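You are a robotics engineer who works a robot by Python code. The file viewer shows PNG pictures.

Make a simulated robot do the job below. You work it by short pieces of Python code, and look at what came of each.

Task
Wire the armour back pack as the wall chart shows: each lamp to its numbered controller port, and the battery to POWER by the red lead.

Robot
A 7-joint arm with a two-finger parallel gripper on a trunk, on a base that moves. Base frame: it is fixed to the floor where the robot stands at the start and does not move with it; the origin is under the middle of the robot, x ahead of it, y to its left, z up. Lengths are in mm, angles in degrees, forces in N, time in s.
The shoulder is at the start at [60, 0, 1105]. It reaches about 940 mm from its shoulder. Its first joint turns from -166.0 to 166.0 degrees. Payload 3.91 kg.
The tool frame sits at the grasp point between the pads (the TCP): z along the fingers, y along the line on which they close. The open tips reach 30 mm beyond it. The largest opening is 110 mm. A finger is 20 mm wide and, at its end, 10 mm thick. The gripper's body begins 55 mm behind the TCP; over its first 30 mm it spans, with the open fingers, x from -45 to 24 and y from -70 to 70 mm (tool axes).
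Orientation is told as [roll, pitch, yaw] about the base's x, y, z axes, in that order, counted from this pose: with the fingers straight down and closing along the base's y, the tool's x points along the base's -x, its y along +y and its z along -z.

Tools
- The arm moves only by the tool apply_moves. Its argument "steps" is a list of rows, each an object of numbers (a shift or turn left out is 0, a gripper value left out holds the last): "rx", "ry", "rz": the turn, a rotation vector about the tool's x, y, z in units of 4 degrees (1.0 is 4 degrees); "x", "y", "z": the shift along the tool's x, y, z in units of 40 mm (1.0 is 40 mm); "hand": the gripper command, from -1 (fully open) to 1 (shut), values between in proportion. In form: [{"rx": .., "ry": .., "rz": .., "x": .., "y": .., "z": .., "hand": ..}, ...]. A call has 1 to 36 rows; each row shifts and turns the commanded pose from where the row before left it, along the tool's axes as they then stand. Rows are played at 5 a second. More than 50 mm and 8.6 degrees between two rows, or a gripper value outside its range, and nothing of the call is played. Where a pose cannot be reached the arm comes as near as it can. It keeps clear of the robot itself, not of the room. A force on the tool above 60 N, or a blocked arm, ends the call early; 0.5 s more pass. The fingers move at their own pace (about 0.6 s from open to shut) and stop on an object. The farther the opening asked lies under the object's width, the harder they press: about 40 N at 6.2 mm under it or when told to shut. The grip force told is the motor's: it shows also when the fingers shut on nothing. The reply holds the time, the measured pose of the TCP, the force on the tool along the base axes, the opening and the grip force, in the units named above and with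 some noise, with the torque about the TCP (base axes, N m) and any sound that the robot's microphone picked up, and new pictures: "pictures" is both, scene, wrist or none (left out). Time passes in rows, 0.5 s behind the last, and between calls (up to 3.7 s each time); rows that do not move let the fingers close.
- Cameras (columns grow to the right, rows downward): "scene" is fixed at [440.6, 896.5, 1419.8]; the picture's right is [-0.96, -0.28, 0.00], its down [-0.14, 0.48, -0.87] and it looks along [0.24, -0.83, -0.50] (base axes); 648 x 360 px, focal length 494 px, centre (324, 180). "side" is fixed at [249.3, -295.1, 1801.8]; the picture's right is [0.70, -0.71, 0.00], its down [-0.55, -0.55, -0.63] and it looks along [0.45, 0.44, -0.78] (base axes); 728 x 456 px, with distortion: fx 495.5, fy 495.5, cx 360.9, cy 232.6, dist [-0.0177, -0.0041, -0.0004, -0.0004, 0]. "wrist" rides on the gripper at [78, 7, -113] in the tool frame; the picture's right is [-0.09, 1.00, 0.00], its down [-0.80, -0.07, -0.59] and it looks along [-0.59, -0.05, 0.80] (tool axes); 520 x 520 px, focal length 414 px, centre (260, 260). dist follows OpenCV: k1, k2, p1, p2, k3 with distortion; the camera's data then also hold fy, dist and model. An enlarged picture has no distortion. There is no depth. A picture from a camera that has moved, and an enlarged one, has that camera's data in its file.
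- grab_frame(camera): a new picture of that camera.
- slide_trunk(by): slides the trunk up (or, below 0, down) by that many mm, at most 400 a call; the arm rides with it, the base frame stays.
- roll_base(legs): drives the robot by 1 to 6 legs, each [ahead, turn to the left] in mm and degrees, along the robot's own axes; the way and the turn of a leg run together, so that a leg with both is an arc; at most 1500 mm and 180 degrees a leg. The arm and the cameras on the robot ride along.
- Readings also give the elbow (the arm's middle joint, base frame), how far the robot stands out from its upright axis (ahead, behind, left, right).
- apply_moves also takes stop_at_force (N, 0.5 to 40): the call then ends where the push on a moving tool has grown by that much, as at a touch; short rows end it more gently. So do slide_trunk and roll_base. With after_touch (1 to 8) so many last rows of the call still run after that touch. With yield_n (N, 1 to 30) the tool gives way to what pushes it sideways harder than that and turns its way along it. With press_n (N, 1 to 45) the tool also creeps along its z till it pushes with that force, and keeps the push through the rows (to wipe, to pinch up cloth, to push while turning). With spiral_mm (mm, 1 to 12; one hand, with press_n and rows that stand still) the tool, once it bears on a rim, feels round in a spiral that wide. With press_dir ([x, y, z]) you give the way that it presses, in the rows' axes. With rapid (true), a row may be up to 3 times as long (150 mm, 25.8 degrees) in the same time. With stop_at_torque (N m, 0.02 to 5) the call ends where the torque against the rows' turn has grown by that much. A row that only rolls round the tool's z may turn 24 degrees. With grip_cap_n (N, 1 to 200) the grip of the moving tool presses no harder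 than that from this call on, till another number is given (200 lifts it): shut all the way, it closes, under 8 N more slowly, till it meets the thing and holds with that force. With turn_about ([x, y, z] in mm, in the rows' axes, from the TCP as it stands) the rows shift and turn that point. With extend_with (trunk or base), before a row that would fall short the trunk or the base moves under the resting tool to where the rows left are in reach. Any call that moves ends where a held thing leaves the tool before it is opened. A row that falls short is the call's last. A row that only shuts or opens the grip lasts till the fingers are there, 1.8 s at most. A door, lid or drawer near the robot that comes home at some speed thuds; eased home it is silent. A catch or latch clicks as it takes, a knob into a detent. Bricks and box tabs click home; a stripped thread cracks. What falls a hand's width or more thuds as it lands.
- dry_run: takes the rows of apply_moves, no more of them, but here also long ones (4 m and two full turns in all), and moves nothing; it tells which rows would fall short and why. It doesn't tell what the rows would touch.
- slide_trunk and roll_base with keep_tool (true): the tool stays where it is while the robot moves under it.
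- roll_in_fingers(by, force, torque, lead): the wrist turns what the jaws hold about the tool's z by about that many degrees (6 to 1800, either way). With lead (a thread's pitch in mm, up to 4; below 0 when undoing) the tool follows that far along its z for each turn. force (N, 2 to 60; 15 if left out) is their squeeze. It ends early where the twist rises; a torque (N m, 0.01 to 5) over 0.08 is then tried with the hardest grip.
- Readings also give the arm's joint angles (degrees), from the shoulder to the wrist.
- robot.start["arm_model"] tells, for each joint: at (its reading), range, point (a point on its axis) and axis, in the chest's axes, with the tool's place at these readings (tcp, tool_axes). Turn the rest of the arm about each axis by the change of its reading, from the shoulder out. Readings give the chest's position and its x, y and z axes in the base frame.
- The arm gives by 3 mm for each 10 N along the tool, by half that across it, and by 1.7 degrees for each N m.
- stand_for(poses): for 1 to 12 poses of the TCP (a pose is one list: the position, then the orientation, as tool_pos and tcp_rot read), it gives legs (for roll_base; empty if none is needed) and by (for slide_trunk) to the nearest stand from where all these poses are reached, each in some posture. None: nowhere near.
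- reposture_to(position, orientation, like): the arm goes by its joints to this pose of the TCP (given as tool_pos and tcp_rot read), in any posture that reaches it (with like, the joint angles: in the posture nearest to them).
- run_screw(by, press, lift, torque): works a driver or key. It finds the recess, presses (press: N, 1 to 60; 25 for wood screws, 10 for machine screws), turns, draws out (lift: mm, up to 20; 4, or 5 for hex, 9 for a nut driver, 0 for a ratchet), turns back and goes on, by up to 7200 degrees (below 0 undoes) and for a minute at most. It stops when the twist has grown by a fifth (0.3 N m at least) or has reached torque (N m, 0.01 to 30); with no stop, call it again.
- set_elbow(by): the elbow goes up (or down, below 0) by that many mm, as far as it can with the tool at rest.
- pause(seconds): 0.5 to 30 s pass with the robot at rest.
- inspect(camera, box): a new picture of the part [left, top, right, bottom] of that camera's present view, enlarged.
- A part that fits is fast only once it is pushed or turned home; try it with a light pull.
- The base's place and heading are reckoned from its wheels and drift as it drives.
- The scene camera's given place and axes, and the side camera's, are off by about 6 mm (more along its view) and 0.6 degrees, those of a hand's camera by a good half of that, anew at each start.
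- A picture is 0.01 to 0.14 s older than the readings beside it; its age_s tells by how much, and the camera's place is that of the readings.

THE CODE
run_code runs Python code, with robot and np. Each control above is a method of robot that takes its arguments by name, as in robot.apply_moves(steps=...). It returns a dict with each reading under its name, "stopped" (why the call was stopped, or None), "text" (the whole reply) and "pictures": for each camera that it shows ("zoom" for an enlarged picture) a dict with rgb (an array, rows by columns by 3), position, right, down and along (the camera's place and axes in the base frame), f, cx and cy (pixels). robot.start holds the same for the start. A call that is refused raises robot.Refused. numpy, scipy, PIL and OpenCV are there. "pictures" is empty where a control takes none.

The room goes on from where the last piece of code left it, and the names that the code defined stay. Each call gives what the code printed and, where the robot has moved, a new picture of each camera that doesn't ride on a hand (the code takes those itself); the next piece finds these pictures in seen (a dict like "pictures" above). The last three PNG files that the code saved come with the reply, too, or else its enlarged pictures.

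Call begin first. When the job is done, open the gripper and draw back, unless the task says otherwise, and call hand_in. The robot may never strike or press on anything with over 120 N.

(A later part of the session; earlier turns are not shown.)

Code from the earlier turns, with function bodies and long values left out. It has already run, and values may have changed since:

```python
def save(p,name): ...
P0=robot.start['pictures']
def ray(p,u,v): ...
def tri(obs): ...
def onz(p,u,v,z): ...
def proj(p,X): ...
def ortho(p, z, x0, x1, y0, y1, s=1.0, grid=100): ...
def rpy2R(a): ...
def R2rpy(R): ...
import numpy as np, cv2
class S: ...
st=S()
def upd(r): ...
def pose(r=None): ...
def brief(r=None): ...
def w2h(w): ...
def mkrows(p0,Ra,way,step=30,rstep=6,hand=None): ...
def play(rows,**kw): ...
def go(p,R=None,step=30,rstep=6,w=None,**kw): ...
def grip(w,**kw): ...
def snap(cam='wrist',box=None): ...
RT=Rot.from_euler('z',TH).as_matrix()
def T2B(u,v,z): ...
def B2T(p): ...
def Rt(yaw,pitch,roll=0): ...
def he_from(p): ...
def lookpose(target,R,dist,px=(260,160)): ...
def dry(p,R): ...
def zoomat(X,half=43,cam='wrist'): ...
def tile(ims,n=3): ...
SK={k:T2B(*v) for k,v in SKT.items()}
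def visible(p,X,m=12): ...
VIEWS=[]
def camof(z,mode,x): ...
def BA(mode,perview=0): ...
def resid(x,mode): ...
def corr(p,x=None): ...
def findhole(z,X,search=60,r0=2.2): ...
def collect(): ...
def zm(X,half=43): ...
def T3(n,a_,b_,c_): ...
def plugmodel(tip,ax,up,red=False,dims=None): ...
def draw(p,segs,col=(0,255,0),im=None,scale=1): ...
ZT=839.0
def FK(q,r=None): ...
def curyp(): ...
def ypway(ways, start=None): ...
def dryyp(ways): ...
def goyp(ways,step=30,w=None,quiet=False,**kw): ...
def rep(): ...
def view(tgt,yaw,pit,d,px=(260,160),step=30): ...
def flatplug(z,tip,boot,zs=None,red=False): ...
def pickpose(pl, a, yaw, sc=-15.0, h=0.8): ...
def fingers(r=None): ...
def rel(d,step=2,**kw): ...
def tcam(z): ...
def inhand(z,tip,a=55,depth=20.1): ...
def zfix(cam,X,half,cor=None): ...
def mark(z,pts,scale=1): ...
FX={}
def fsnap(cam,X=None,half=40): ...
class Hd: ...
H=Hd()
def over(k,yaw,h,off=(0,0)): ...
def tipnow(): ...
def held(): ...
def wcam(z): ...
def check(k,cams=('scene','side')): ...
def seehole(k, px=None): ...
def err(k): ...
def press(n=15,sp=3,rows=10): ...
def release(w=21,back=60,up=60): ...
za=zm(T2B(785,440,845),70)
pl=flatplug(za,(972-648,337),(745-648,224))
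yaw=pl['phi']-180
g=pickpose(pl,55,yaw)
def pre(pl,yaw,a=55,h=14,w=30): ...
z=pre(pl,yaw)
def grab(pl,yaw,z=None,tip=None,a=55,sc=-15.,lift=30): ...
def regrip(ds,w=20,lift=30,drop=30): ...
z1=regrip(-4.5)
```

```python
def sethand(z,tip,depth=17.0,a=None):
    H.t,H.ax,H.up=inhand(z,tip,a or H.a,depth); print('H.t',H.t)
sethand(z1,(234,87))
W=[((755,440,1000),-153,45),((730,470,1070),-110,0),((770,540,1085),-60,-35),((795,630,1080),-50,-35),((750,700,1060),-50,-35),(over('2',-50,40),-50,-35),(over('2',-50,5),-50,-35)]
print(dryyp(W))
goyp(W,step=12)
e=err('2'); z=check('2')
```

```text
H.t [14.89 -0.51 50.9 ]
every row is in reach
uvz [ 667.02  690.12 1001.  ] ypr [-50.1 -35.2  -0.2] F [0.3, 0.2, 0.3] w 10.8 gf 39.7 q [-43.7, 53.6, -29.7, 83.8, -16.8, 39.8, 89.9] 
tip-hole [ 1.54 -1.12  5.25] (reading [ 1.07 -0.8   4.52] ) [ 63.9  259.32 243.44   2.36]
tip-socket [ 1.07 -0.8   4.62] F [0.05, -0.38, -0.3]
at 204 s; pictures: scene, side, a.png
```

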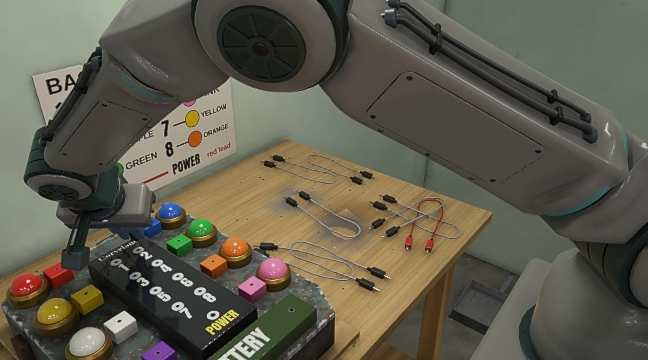

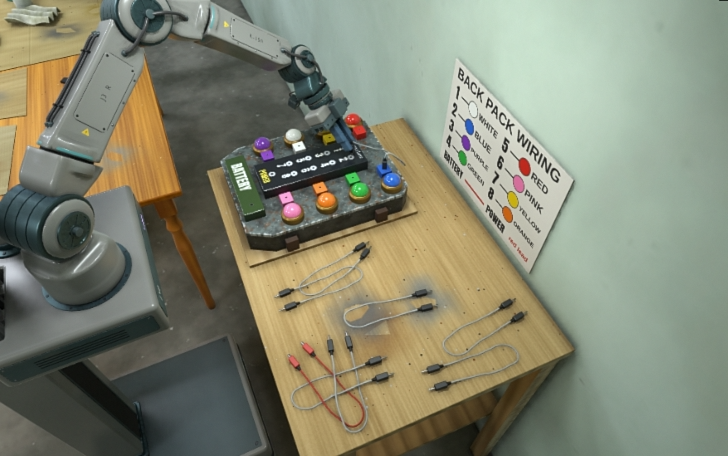

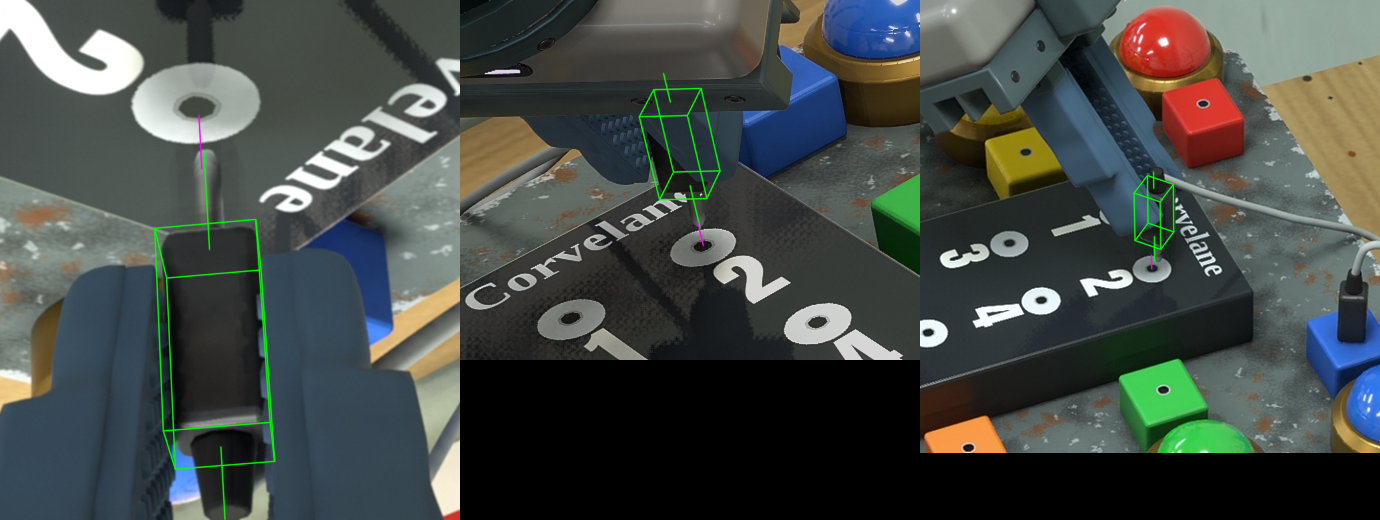

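```python
def seat(k,e,n=15,sp=3):
    rel((-e[0],-e[1],2.5-e[2]),step=2); e=err(k)
    if e is not None and np.hypot(e[0],e[1])>1.3:
        rel((-e[0]*0.8,-e[1]*0.8,2.0-e[2]),step=2); e=err(k)
    r=press(n,sp); ok='snap' in r['text'] or 'click' in r['text']
    upd(robot.pause(seconds=0.5)); print('depth',tipnow()-B2T(SK[k]),'F',st.last['mean force'],'SNAP' if ok else 'NO SNAP')
    return ok
def tug():
    z0=tipnow()[2]; f0=st.last['mean force'][2]
    d=float(np.clip((f0+2.5)/2.3,1.0,4.5))
    rel((0,0,d),step=0.3,stop_at_force=float(np.clip(f0+3,3,15))); upd(robot.pause(seconds=0.6)); print('tug: F',st.last['mean force'],'rose %.2f'%(tipnow()[2]-z0))
ok=seat('2',e)
if ok: tug()
save(wcam(snap('wrist',(180,100,340,260))),'a.png')
```

```text
tip-hole [-0.56  0.58  2.64] (reading [-0.55  1.16  1.98] ) [ 64.75 266.14 250.43   2.3 ]
uvz [664.97 692.74 980.9 ] ypr [-50.  -36.5  -0.2] F [-0.75, 0.9, 6.18] w 10.8 gf 39.9 q [-45.3, 56.1, -31.1, 84.2, -17.2, 37.9, 92.4] STOP:stopped in row 10: it sank and bears again, or is held from two sides; the commanded pose is now the measured one
    ['the tool went since the first touch: [-0.4, 1.0, -6.6]', 'heard: snap', 'stopped in row 10: it sank and bears again, or is held from two sides; the commanded pose is now the measured one']
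depth [ -0.44   0.28 -15.06] F [-3.06, 0.76, 2.79] SNAP
tug: F [-1.41, 2.5, -4.98] rose -0.03
at 213 s; pictures: scene, side, a.png
```

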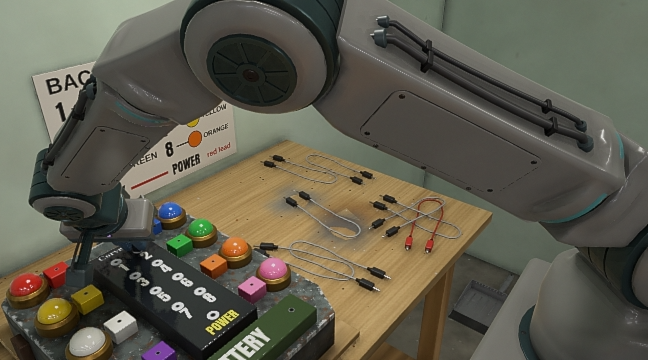

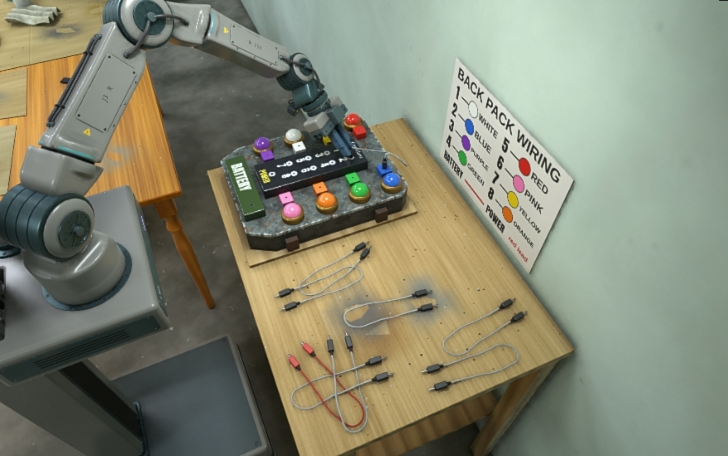

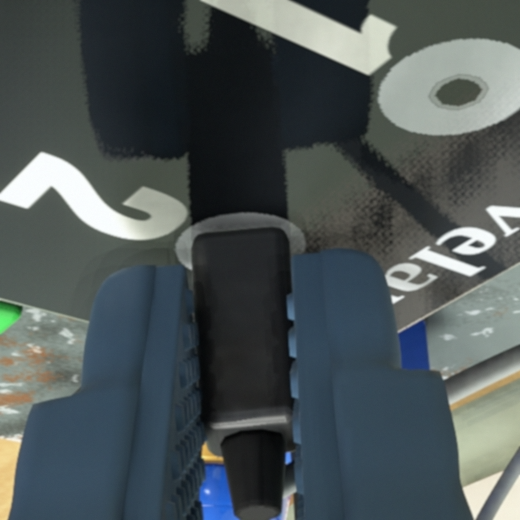

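```python
def tug():
    z0=tipnow()[2]; f0=st.last['mean force'][2]
    d=float(np.clip((f0+2.0)/3.0,1.0,4.0))
    rel((0,0,d),step=0.3,stop_at_force=float(np.clip(f0+2.5,3,15))); upd(robot.pause(seconds=0.6)); print('tug: F',st.last['mean force'],'rose %.2f'%(tipnow()[2]-z0))
release(); grip(60)
a=view((620,470,845),0,10,330); rep()
za=zm(T2B(640,480,845),60)
b=view((450,440,845),0,10,330); zb=zm(T2B(405,430,845),60)
tile([a,za,b,zb],2).save('a.png')
```

```text
uvz [ 642.39  721.96 1092.9 ] ypr [-49.9 -36.6  -0.2] F [-0.2, 0.6, -0.5] w 20.8 gf 0.1 q [-49.9, 45.1, -32.6, 84.2, -17.7, 49.0, 89.0] 
uvz [ 603.13  473.26 1040.6 ] ypr [ 0.1 10.3  0.3] F [-0.21, -0.12, 0.42] w 59.8 gf 0.1 q [7.4, 41.8, 2.7, 85.4, -2.6, 63.0, -3.0]
at 224 s; pictures: scene, side, a.png
```

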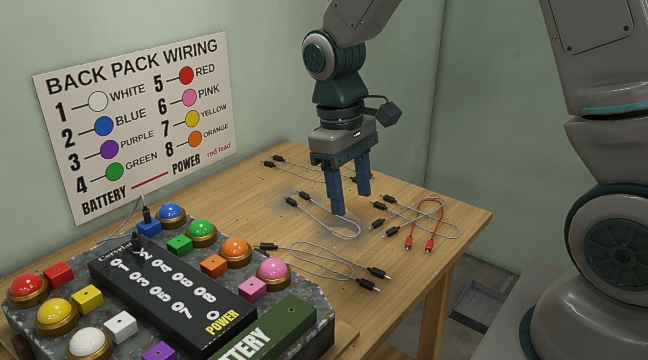

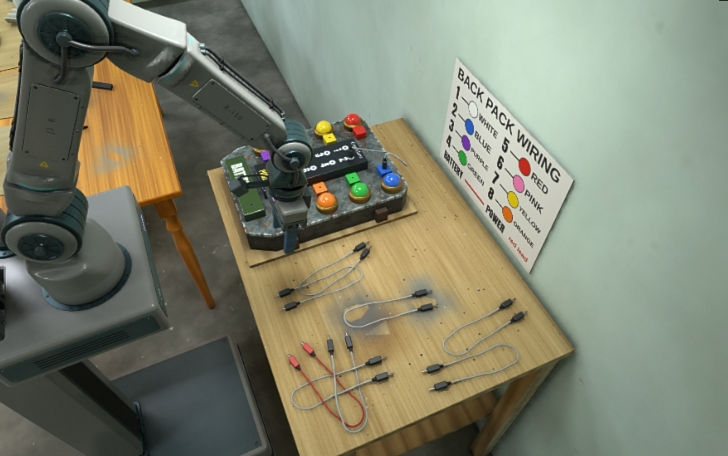

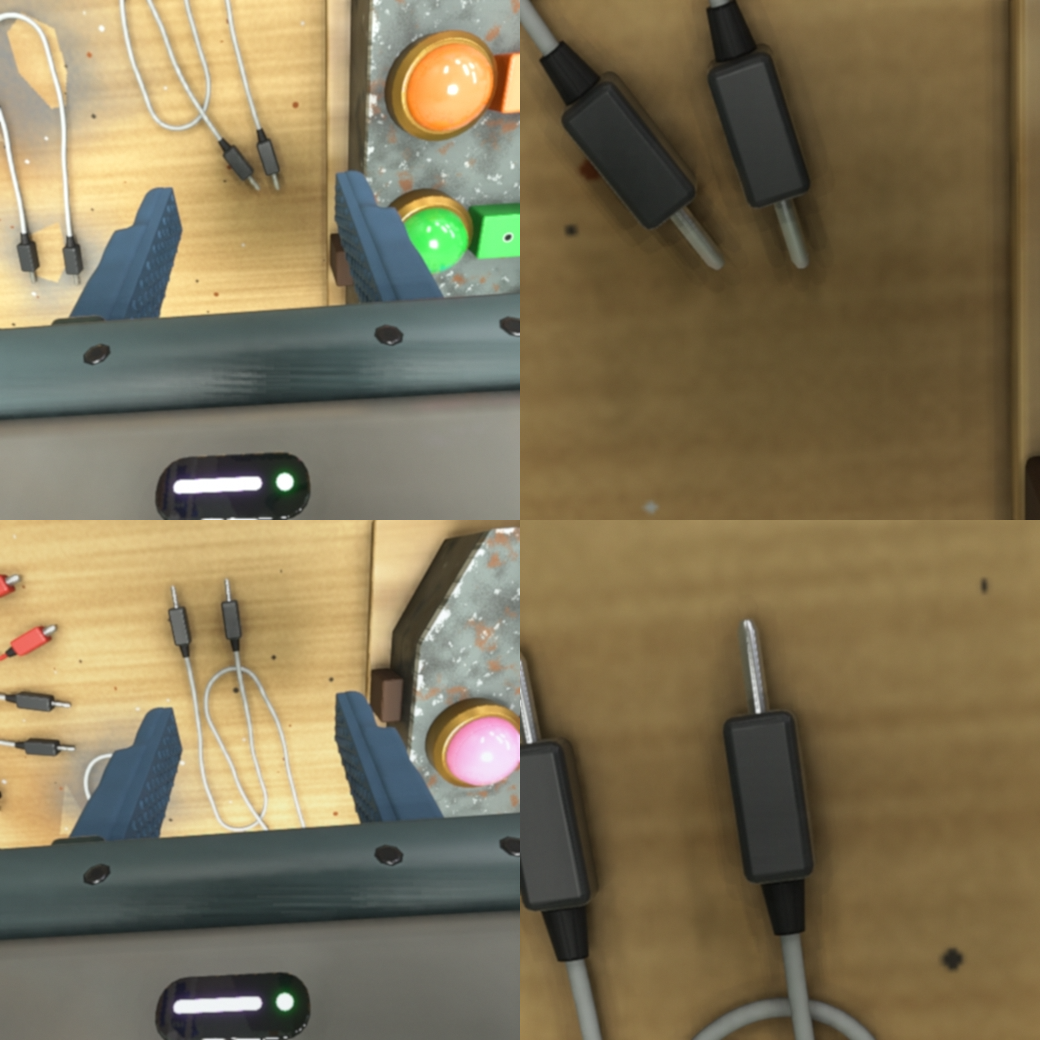

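```python
pl=flatplug(b,(173,66),(187,137))
yaw=(pl['phi']+360)%360-180; print(yaw)
goyp([((430,390,1000),yaw,30)],w=30)
z=pre(pl,yaw)
```

```text
front [395.77 389.69 845.  ] phi -178.0 len 48.9
1.9938321271839925
uvz [427.87 389.59 998.8 ] ypr [ 1.7 30.  -0.3] F [-0.2, -1.0, 0.4] w 29.6 gf 0.1 q [14.4, 37.2, -2.1, 108.6, -8.4, 63.2, -11.4] 
uvz [430.55 390.69 879.3 ] ypr [ 2.1 54.9 -0.2] F [-0.3, -0.3, 0.2] w 29.6 gf 0.0 q [11.4, 65.2, -3.4, 87.8, -9.8, 80.8, -9.0]
at 229 s; pictures: scene, side, a.png
```

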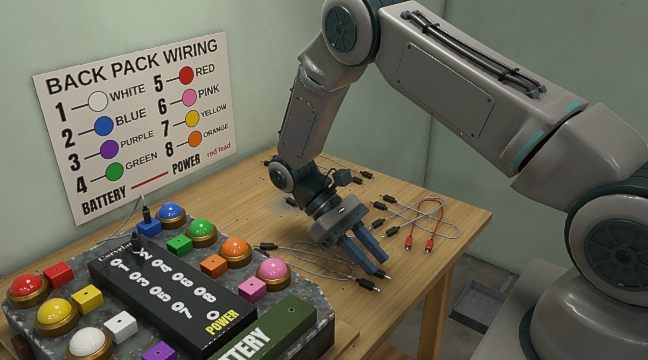

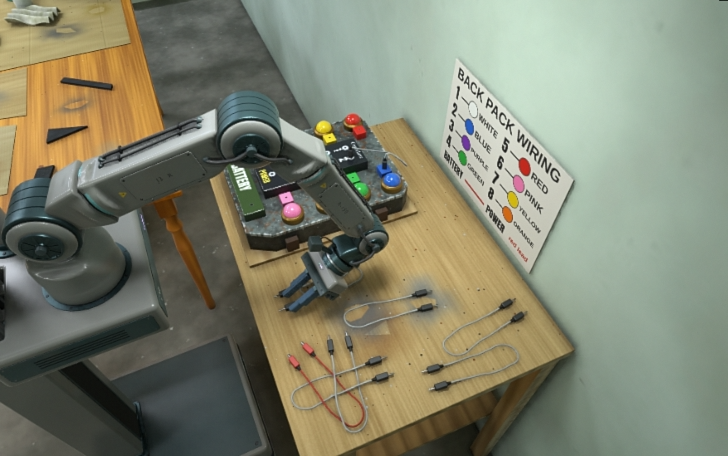

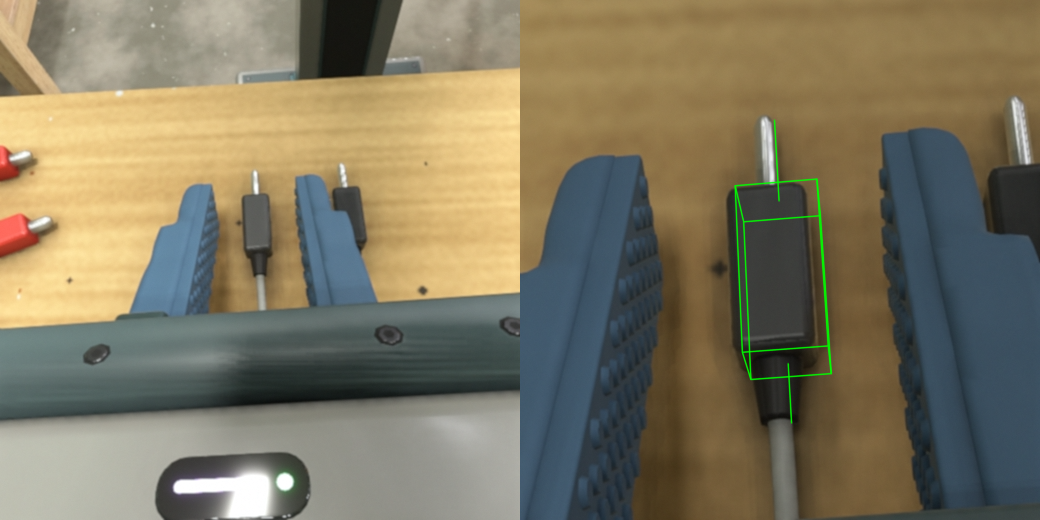

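```python
HB=(180,120,340,280)
def frontrow(z,red=False):
    im=np.asarray(z['rgb']).astype(np.float32); im=cv2.GaussianBlur(im,(0,0),1.5)
    if red: m=(im[...,0]>1.9*im[...,1])&(im[...,0]>60)
    else: m=(abs(im[...,0]-im[...,2])<0.22*im.mean(2)+4)&(im.mean(2)<125)
    m=cv2.morphologyEx(m.astype(np.uint8),cv2.MORPH_OPEN,np.ones((15,55),np.uint8))
    m[:,:150]=0;m[:,350:]=0
    n,lab,stt,cen=cv2.connectedComponentsWithStats(m)
    if n<2: return None
    i=1+np.argmax(stt[1:,4]); return stt[i,1],cen[i][0],stt[i,3]
def touchdown(d=10): 
    r=rel((0,0,-d),step=1.2,stop_at_force=2.5); return bool(r['stopped'])
def grab(pl,yaw,a=55,sc=-16.,lift=30,row=165):
    g=pickpose(pl,a,yaw,sc); p0,Ra=pose(); R=Rt(yaw,a)
    rows=mkrows(p0,Ra,[(T2B(*(g+[0,0,7])),R)],3)+mkrows(T2B(*(g+[0,0,7])),R,[(T2B(*(g+[0,0,-4])),R)],1.3)
    r=play(rows,stop_at_force=2.5); p,_=curyp(); print('touch' if r['stopped'] else 'NO TOUCH',p-g)
    z0=wcam(snap('wrist',HB))
    if abs(p[2]-g[2])>2.5: save(z0,'a.png'); print('not gripping'); return None
    for it in range(2):
        fr=frontrow(z0,pl['red']); print('front',fr)
        if fr is None or not 150<fr[2]<280: save(z0,'a.png'); print('not gripping'); return None
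        ds=(row-fr[0])/8.9; dl=(fr[1]-248)/8.7
        if abs(ds)<1.4 and abs(dl)<3: break
        p,R=pose(); f=R[:,2].copy(); f[2]=0; f/=np.linalg.norm(f)
        play(mkrows(p,R,[(p+[0,0,1.5],None),(p+f*np.clip(ds,-6,6)+R[:,1]*np.clip(dl,-4,4)+[0,0,1.5],None)],2)); touchdown(5)
        z0=wcam(snap('wrist',HB))
    grip(0); rel((0,0,lift),step=8); upd(robot.pause(seconds=0.5)); rep()
    z1=wcam(snap('wrist',HB)); print(frontrow(z1,pl['red'])); tile([z0,z1],2).save('a.png'); H.a=a; H.red=pl['red']; return z1
print(frontrow(z1))
z1=grab(pl,yaw)
```

```text
(np.int32(168), np.float64(242.0898556231003), np.int32(236))
touch [-0.25  0.57  0.  ]
front (np.int32(191), np.float64(241.25490832386825), np.int32(201))
front (np.int32(168), np.float64(249.35219475002722), np.int32(200))
uvz [434.23 390.15 896.  ] ypr [ 1.5 54.9 -0.2] F [0.18, -0.25, 0.01] w 10.7 gf 40.3 q [11.5, 63.3, -3.5, 88.3, -9.6, 82.3, -9.2] 
(np.int32(169), np.float64(244.23515900158236), np.int32(228))
at 236 s; pictures: scene, side, a.png
```

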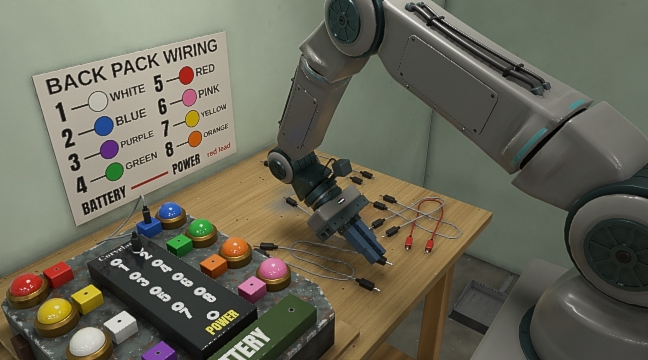

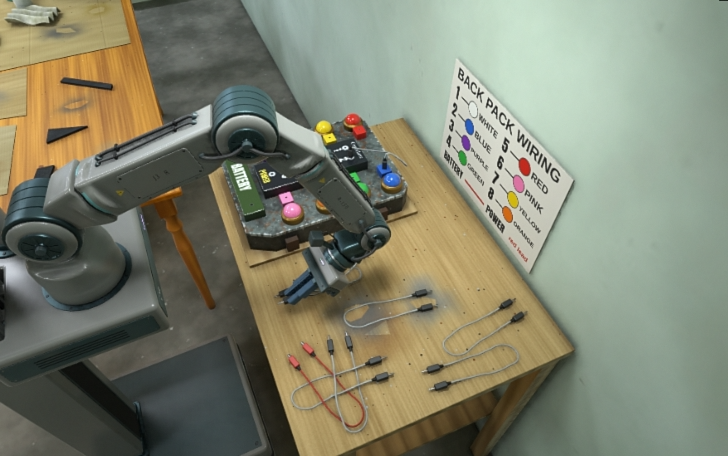

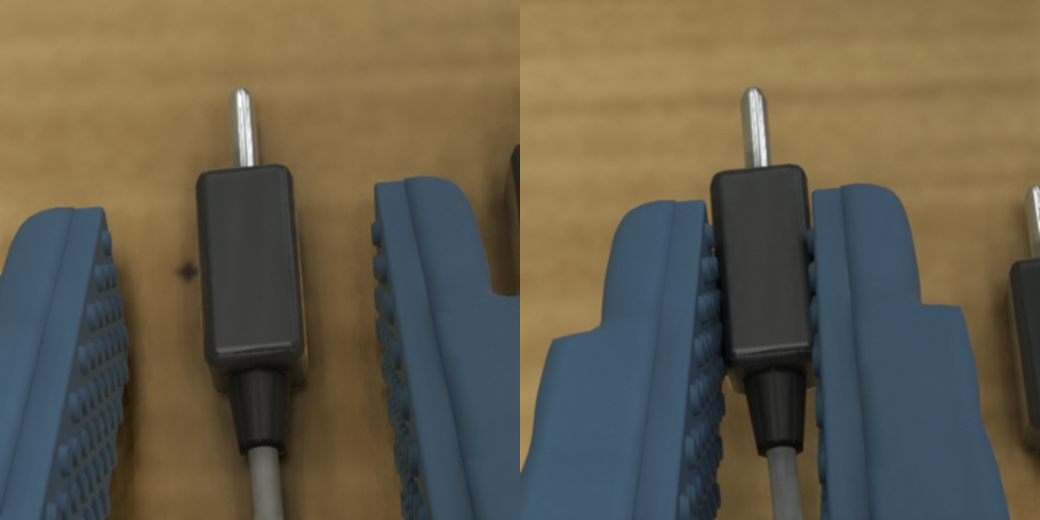

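```python
sethand(z1,(234,87))
goyp([((420,385,1000),0,25),((420,385,1120),0,0)],step=10)
a=fsnap('scene',T2B(500,430,930),75)
goyp([((450,400,1280),0,-25)],step=10); upd(robot.pause(seconds=1.5))
b=fsnap('scene',T2B(500,430,930),75)
tile([a,b],2).save('a.png')
```

```text
H.t [14.89 -0.51 50.9 ]
uvz [ 419.67  386.66 1121.5 ] ypr [ 0.1 -0.1 -0.1] F [-0.6, -0.4, -0.1] w 10.7 gf 40.1 q [20.9, 9.6, -0.5, 122.8, -0.1, 47.6, -20.6] 
uvz [ 450.31  398.91 1278.8 ] ypr [  0.2 -24.9  -0. ] F [0.2, -0.1, 0.1] w 10.7 gf 39.9 q [21.1, -7.7, -1.4, 117.4, 12.0, 47.6, -28.1]
at 248 s; pictures: scene, side, a.png
```

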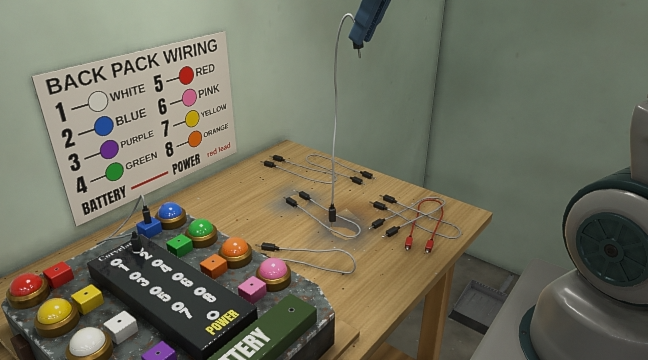

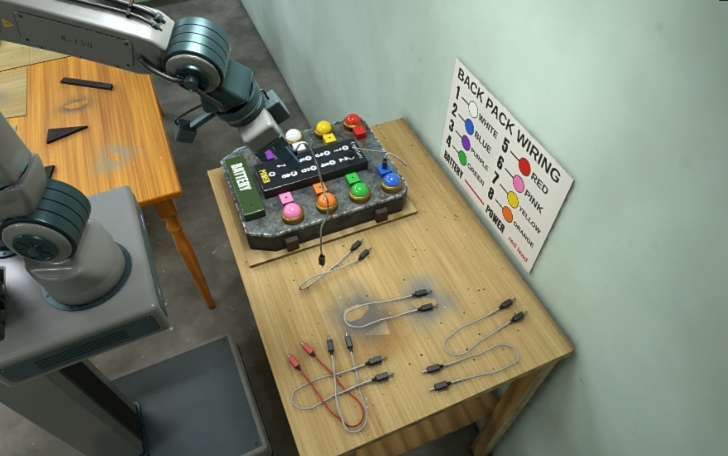

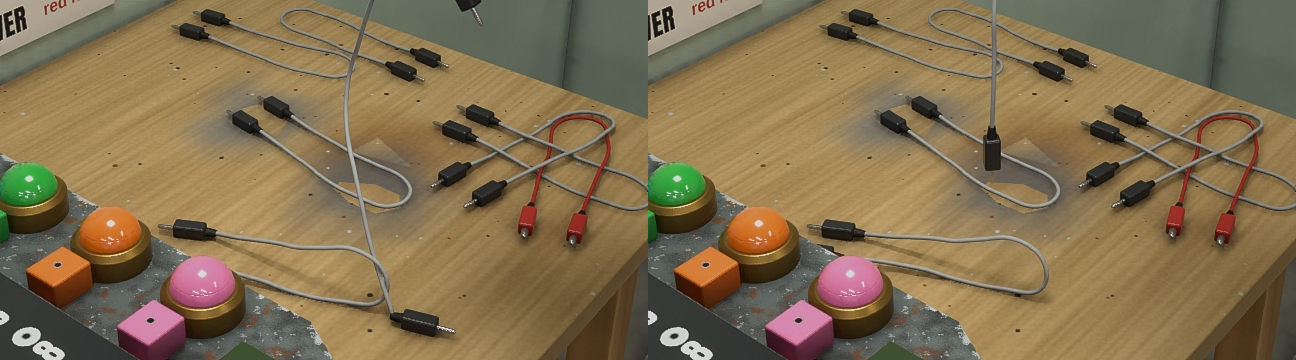

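```python
def laydown(tipuv,yaw=-30,back=(-1,0.03)):
    y=np.radians(yaw); t=np.array(tipuv)-57*np.array([np.cos(y),np.sin(y)]); b=np.array(back)
    goyp([((*t,1240),yaw,-35)],step=12,quiet=True); upd(robot.pause(seconds=3))
    goyp([((*t,1195),yaw,-35),((*(t+55*b),1150),yaw,-35),((*(t+115*b),1090),yaw,-35)],step=8); upd(robot.pause(seconds=0.5))
laydown((760,476))
a=fsnap('side',T2B(720,520,900),60)
goyp([(over('1',-50,55)+[-30,-20,0],-50,-35),(over('1',-50,30),-50,-35),(over('1',-50,5),-50,-35)],step=10,stop_at_force=6)
b=fsnap('side',T2B(720,520,900),60); tile([a,b],2).save('b.png')
e=err('1'); z=check('1')
```

```text
uvz [ 597.41  506.69 1090.4 ] ypr [-29.9 -34.9   0. ] F [0.7, -0.2, 0.1] w 10.5 gf 39.4 q [-19.0, 23.9, -17.0, 116.5, -48.3, 17.2, 79.7] 
uvz [ 664.51  728.65 1000.6 ] ypr [-49.8 -35.1  -0.1] F [0.1, 0.0, 0.7] w 10.5 gf 39.8 q [-36.2, 52.4, -12.8, 79.5, -34.0, 47.3, 102.8] 
tip-hole [-0.68 -0.4   5.37] (reading [-2.16 -0.63  4.38] ) [ 65.58 237.19 239.83   2.4 ]
tip-socket [-2.07 -0.59  4.48] F [0.03, -0.11, -0.08]
at 275 s; pictures: scene, side, b.png, a.png
```

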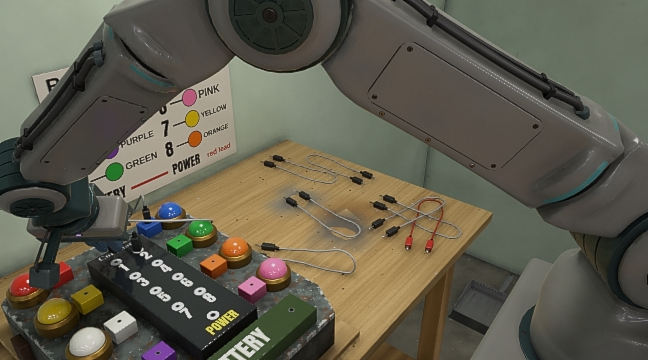

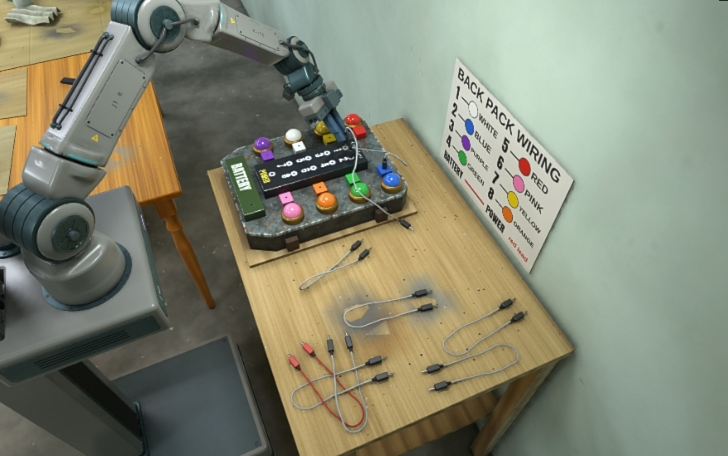

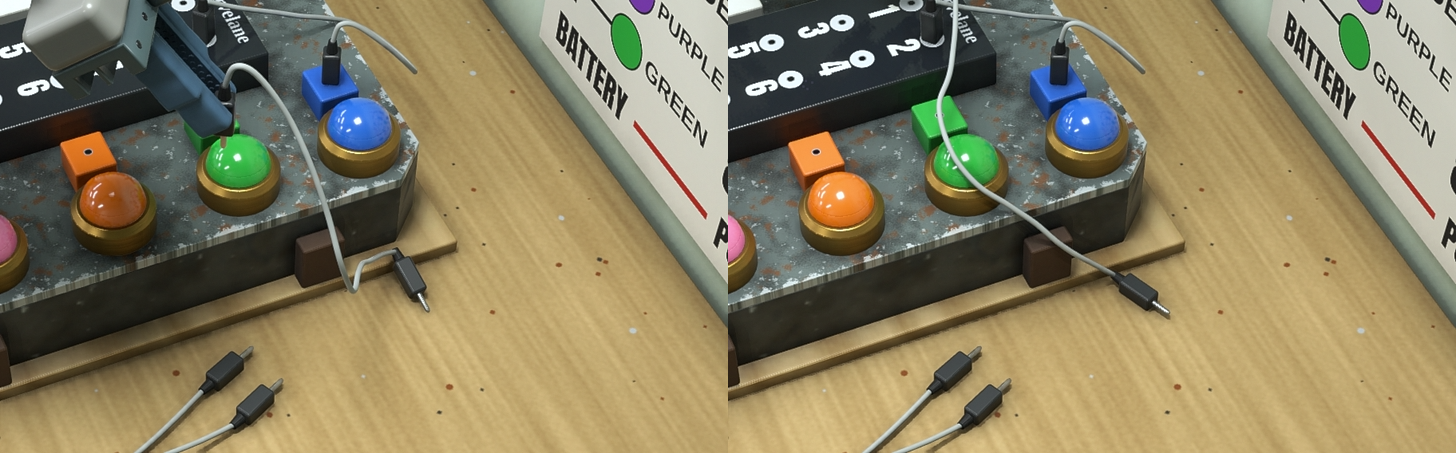

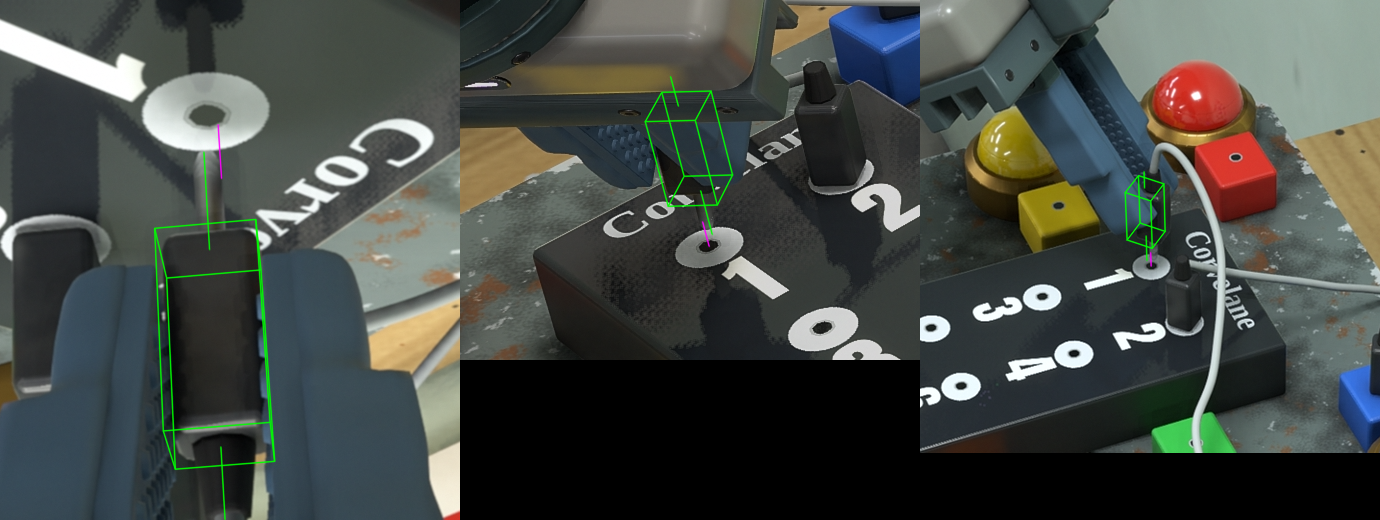

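```python
ok=seat('1',e)
if ok:
    tug(); release(); grip(40)
    a=view((735,470,845),-50,10,290); rep()
    za=zm(T2B(735,470,845),70)
    tile([a,za],2).save('a.png')
```

```text
tip-hole [0.75 0.1  1.91] (reading [1.98 1.39 1.48] ) [ 67.47 285.04 249.98   2.28]
uvz [664.88 731.18 982.1 ] ypr [-50.7 -37.   -0.2] F [-1.01, 0.7, 6.58] w 10.5 gf 40.2 q [-38.1, 55.2, -14.7, 78.8, -34.7, 46.9, 106.0] STOP:stopped in row 10: it sank and bears again, or is held from two sides; the commanded pose is now the measured one
    ['the tool went since the first touch: [-0.3, 1.5, -12.0]', 'heard: snap', 'stopped in row 10: it sank and bears again, or is held from two sides; the commanded pose is now the measured one']
depth [ -1.12   0.29 -13.69] F [-2.54, 1.13, 2.74] SNAP
tug: F [-2.87, 0.76, -0.58] rose 0.07
uvz [ 642.13  761.08 1091.  ] ypr [-50.6 -36.9  -0.2] F [-0.6, -0.7, 1.5] w 20.7 gf 0.1 q [-41.1, 44.8, -13.9, 78.3, -32.3, 57.5, 100.8] 
uvz [ 735.34  474.52 1002.1 ] ypr [-49.8   9.9   0.2] F [-0.36, 0.07, 0.03] w 39.6 gf 0.0 q [10.2, 65.6, 9.2, 44.7, -1.3, 76.9, 45.2]
at 291 s; pictures: scene, side, a.png
```

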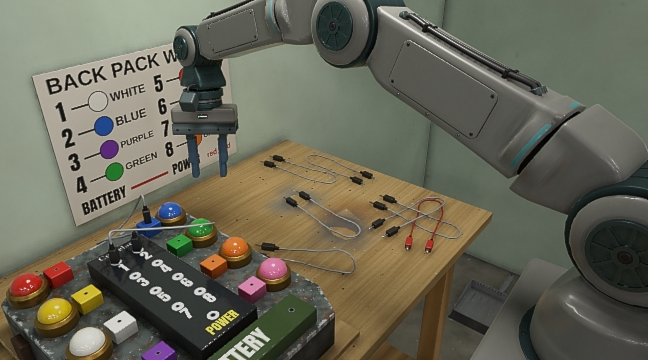

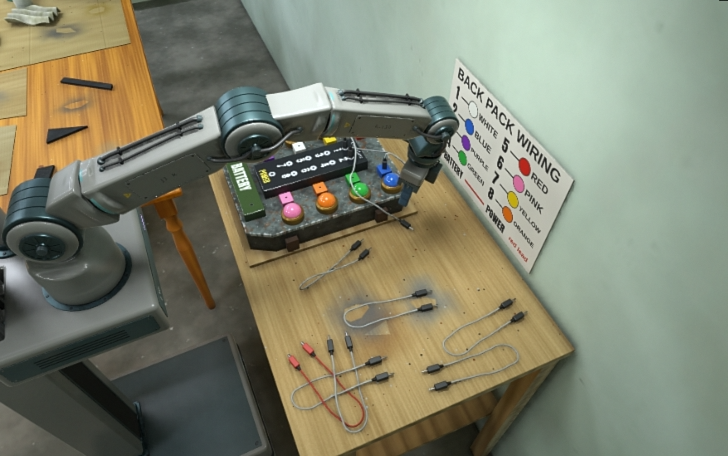

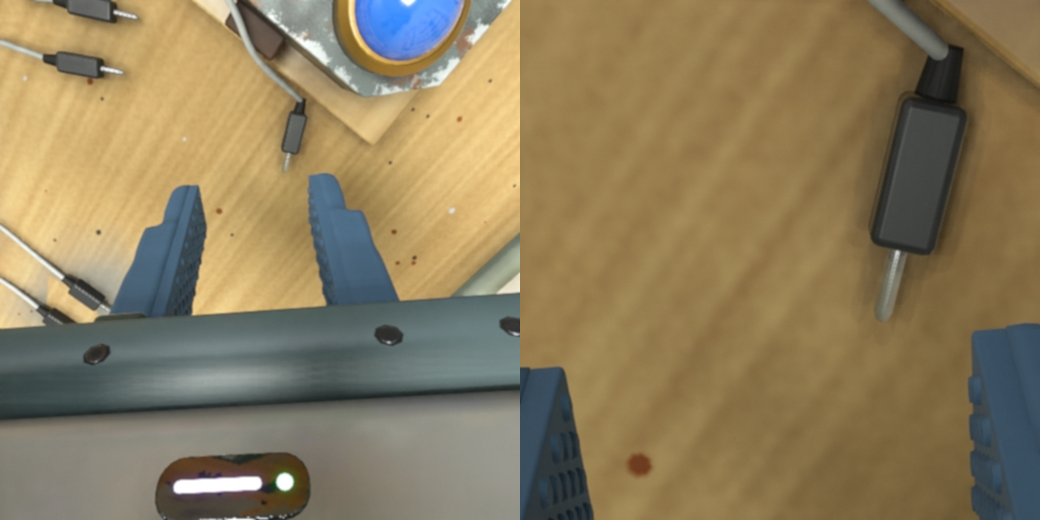

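```python
pl=flatplug(za,(883-520,320),(946-520,48))
def orthoT(p,z,u0,u1,v0,v1,s=1.5,grid=50):
    q=dict(p); q['position']=B2T(p['position']); 
    for k in ('right','down','along'): q[k]=B2T(p[k])
    return ortho(q,z,u0,u1,v0,v1,s,grid)
sdc=corr(P0['side'],FX['side']); scc=corr(P0['scene'],FX['scene'])
s1=fsnap('side',T2B(600,600,900),100)
for n,o in [('plate corner',[(a,372,143),(sdc,416.5,211)]),('blue top',[(scc,170,203.5),(sdc,393,173.5)])]: 
    X,e=tri(o); print(n,B2T(X),e)
tile([orthoT(sdc,916,330,830,480,920),orthoT(corr(VIEWS[3]),916,330,830,480,920)],2).save('a.png')
```

```text
front [751.73 484.44 845.  ] phi -66.5 len 48.3
plate corner [790.65 521.33 852.07] [0.31, 0.31]
blue top [740.17 570.86 956.26] [3.3, 3.3]
at 291 s; pictures: a.png
```

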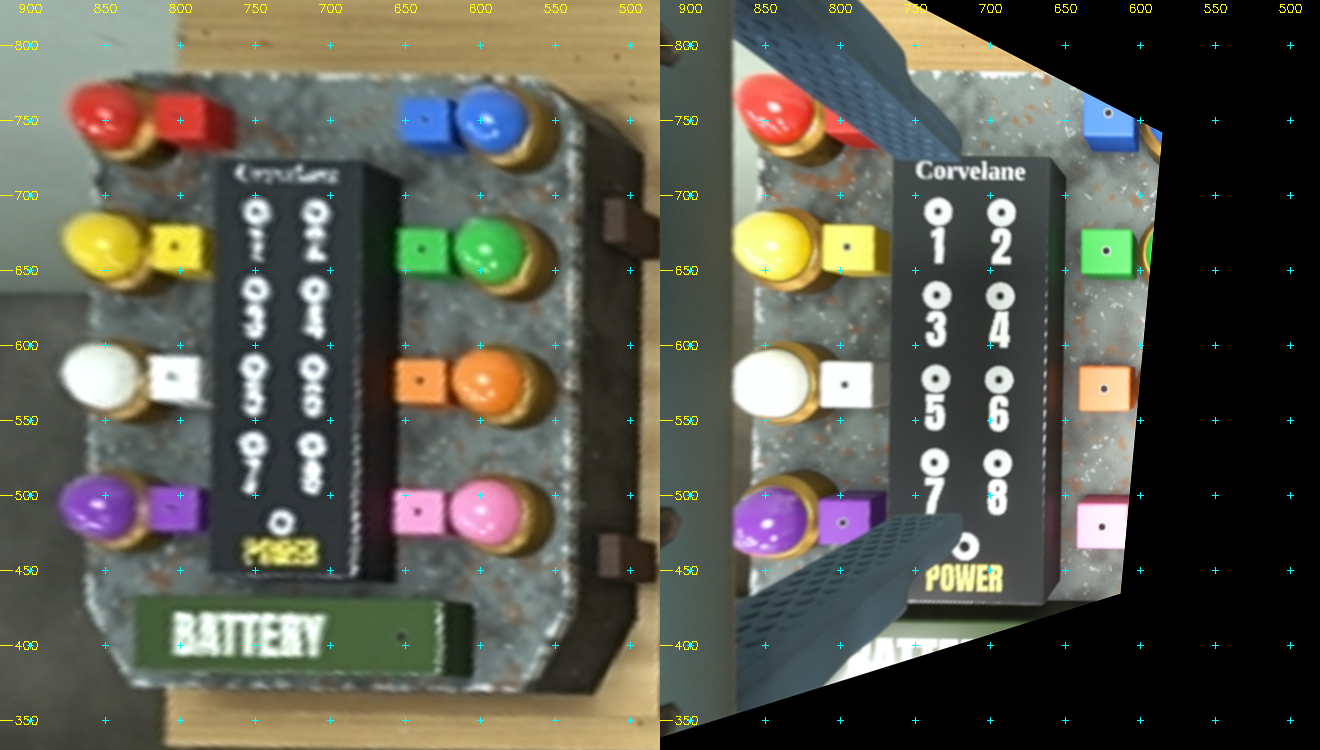

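```python
def boxpts(x0,x1,y0,y1,z0,z1,s=7):
    g=[np.linspace(a_,b_,max(2,int(np.ceil(abs(b_-a_)/s))+1)) for a_,b_ in ((x0,x1),(y0,y1),(z0,z1))]
    return np.stack(np.meshgrid(*g,indexing='ij'),-1).reshape(-1,3)
def gparts(w):
    h=w/2; P={}
    P['tip']=(np.vstack([boxpts(-10,10,s*h,s*(h+10),3,30,4) for s in(-1,1)]),0)
    P['finger']=(np.vstack([boxpts(-11,11,s*h,s*(h+19),-40,3,5) for s in(-1,1)]+[boxpts(-14,14,s*h,s*(h+25),-55,-40) for s in(-1,1)]),0)
    P['body']=(np.vstack([boxpts(-24,24,-70,70,-100,-55),boxpts(-46,-24,-45,45,-120,-55)]),0)
    P['wrist']=(np.array([[0,0,z] for z in range(-140,-205,-10)],float),45)
    P['j6']=(np.array([[0,0,-205.]]),62)
    P['cam']=(np.array([[86,7,-124.],[65,4,-128]]),24)
    return P
DONE=['blue','2','1']
def envdist(X,table=True):
    D={}
    def box(lo,hi):
        q=np.maximum(np.array(lo)-X,X-np.array(hi)); return np.linalg.norm(np.maximum(q,0),axis=1)+np.minimum(q.max(1),0)
    def cyl(u,v,r,z1):
        a_=np.hypot(X[:,0]-u,X[:,1]-v)-r;b_=X[:,2]-z1; return np.hypot(np.maximum(a_,0),np.maximum(b_,0))+np.minimum(np.maximum(a_,b_),0)
    if table: D['table']=box((335,70,700),(945,910,839))
    D['wall']=940-X[:,0]
    D['plate']=box((355,520,800),(792,880,852)); D['pack']=box((372,537,800),(780,862,916))
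    D['clamp']=np.minimum(box((452,522,800),(486,540,888)),box((670,522,800),(705,540,888)))
    D['ctrl']=box((440,650,900),(713,748,946)); D['batt']=box((379,604,900),(429,800,942))
    L=[];S=[]
    for k in ('pink','orange','green','blue','purple','white','yellow','red'):
        u,v,_=B2T(SK[k]); c=v+(-43 if v<700 else 43)
        L+=[cyl(u,c,27,934),np.linalg.norm(X-[u,c,937],axis=1)-22]; S.append(box((u-16,v-17,900),(u+16,v+17,938)))
    D['lamp']=np.min(L,0);D['block']=np.min(S,0)
    for k in DONE:
        u,v,z=B2T(SK[k]); D['plug'+k]=np.minimum(cyl(u,v,8,z+26),cyl(u,v,4,z+36))
    return D
def clear(p,yaw,pit,w=30,roll=0,lim=12,show=True):
    R=RT.T@Rt(yaw,pit,roll); out=[]
    for n,(P,r) in gparts(w).items():
        for k,d in envdist(P@R.T+np.array(p)).items():
            if d.min()-r<lim and not(k=='table' and n in('tip','finger')): out.append((round(float(d.min()-r),1),n,k))
    out.sort()
    if show: print('clear',out[:6])
    return out
def toppose(cen,zs,yaw,pit,h=1.0):
    # finger ends just above the surface, astride point cen (u,v)
    R=RT.T@Rt(yaw,pit); c=np.array([cen[0],cen[1],zs+h+10*abs(np.sin(np.radians(pit)))])
    return c-R@np.array([0,0,30.])
cen=B2T(pl['front']-pl['ax']*11)
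for pit in (0,-10,-20):
  for y0 in (pl['phi']+180,pl['phi']):
    print(pit,y0,cen); sg_=1 if y0>0 else -1
    clear(toppose(cen,ZT,y0,pit*sg_),y0,pit*sg_,26)
    clear(toppose((745,462),ZT,y0+90,pit*sg_),y0+90,pit*sg_,26)
    clear(toppose((750,470),ZT+15,y0+45,pit*sg_),y0+45,pit*sg_,26)
t=dict(pl); t['ax']=T2B(np.cos(.42),np.sin(.42),0); t['front']=T2B(745,462,845)+t['ax']*11
clear(pickpose(t,55,-156),-156,55)
```

```text
0 113.47233420911994 [747.34 494.53 845.  ]
clear [(1.6, 'body', 'lamp'), (7.1, 'tip', 'plate'), (9.0, 'body', 'pack')]
clear [(9.1, 'body', 'pack'), (10.2, 'body', 'lamp')]
clear [(7.6, 'body', 'lamp')]
0 -66.52766579088006 [747.34 494.53 845.  ]
clear [(7.1, 'tip', 'plate'), (9.5, 'body', 'pack')]
clear [(9.1, 'body', 'pack'), (10.2, 'body', 'lamp')]
clear [(7.6, 'body', 'lamp')]
-10 113.47233420911994 [747.34 494.53 845.  ]
clear [(7.3, 'tip', 'plate')]
clear [(5.3, 'body', 'pack'), (6.5, 'body', 'lamp')]
clear []
-10 -66.52766579088006 [747.34 494.53 845.  ]
clear [(7.3, 'tip', 'plate')]
clear [(5.3, 'body', 'pack'), (6.5, 'body', 'lamp')]
clear []
-20 113.47233420911994 [747.34 494.53 845.  ]
clear [(7.7, 'tip', 'plate')]
clear [(-0.9, 'body', 'pack'), (6.5, 'body', 'lamp')]
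clear []
-20 -66.52766579088006 [747.34 494.53 845.  ]
clear [(7.7, 'tip', 'plate')]
clear [(-0.9, 'body', 'pack'), (6.5, 'body', 'lamp')]
clear []
clear []
at 291 s; pictures: none, as the robot has not moved
```

```python
def topgrab(pl,yaw,pit,w=26,s=-12):
    cen=B2T(pl['front']+pl['ax']*s); g=toppose(cen,pl['zs'],yaw,pit,h=1.5); clear(g,yaw,pit,w)
    zt=RT.T@Rt(yaw,pit)[:,2]
    goyp([(g-zt*110,yaw,pit)],w=w,quiet=True); goyp([(g-zt*25,yaw,pit)],step=12,quiet=True,stop_at_force=5); upd(robot.pause(seconds=0.5))
    z=wcam(snap('wrist',(160,130,360,330))); im=draw(z,plugmodel(pl['tip'],pl['ax'],np.array([0,0,1.]),pl['red']))
    r=goyp([(g,yaw,pit)],step=4,stop_at_force=3)
    z2=wcam(snap('wrist',(160,130,360,330)))
    if r['stopped'] and curyp()[0][2]-g[2]>3: tile([im,z2],2).save('b.png'); print('blocked'); return False
    grip(0); rel((0,0,14),step=5); rep(); z3=wcam(snap('wrist',(160,130,360,330))); tile([im,z2,z3],3).save('b.png')
    return st.last['gripper_width']>8
def topplace(cen,zs,yaw,pit,via=None,w=24,up=90):
    g=toppose(cen,zs,yaw,pit,h=2.0); clear(g,yaw,pit,w)
    r=goyp((via or [])+[(g+[0,0,14],yaw,pit)],step=8,stop_at_force=4)
    if r['stopped']: return False
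    goyp([(g,yaw,pit)],step=3,stop_at_force=3); grip(w); rel((0,0,25),step=5); rel((0,0,up-25),step=20); return True
ok=topgrab(pl,pl['phi'],8)
if ok:
    topplace((748,466),ZT,28,8,via=[(toppose((752,472),ZT+15,-40,8),-40,8)])
    a=view((748,466,845),28,10,290); za=zm(T2B(748,466,845),70); tile([a,za],2).save('a.png')
```

```text
clear [(6.3, 'tip', 'plate')]
uvz [748.   489.76 871.7 ] ypr [-66.6   8.   -0.2] F [0.1, 0.4, -0.2] w 25.5 gf 0.0 q [7.3, 77.9, 5.4, 40.8, 1.7, 65.4, 60.8] 
uvz [747.83 490.45 886.7 ] ypr [-66.6   8.   -0.2] F [0.1, 0.8, -0.4] w 10.4 gf 40.5 q [8.2, 76.3, 8.1, 42.2, -1.1, 65.7, 61.9] 
clear [(1.8, 'body', 'lamp'), (6.0, 'body', 'pack')]
uvz [753.26 467.71 885.6 ] ypr [28.1  7.9 -0.1] F [-0.6, -0.7, -0.6] w 10.9 gf 39.9 q [7.1, 81.9, 12.5, 30.6, -17.2, 75.2, -26.1] 
uvz [751.71 468.59 872.5 ] ypr [28.   7.8 -0.3] F [-0.5, 0.6, -0.2] w 10.9 gf 40.7 q [7.1, 82.9, 12.4, 30.8, -17.2, 73.9, -26.0]
at 310 s; pictures: scene, side, b.png, a.png
```

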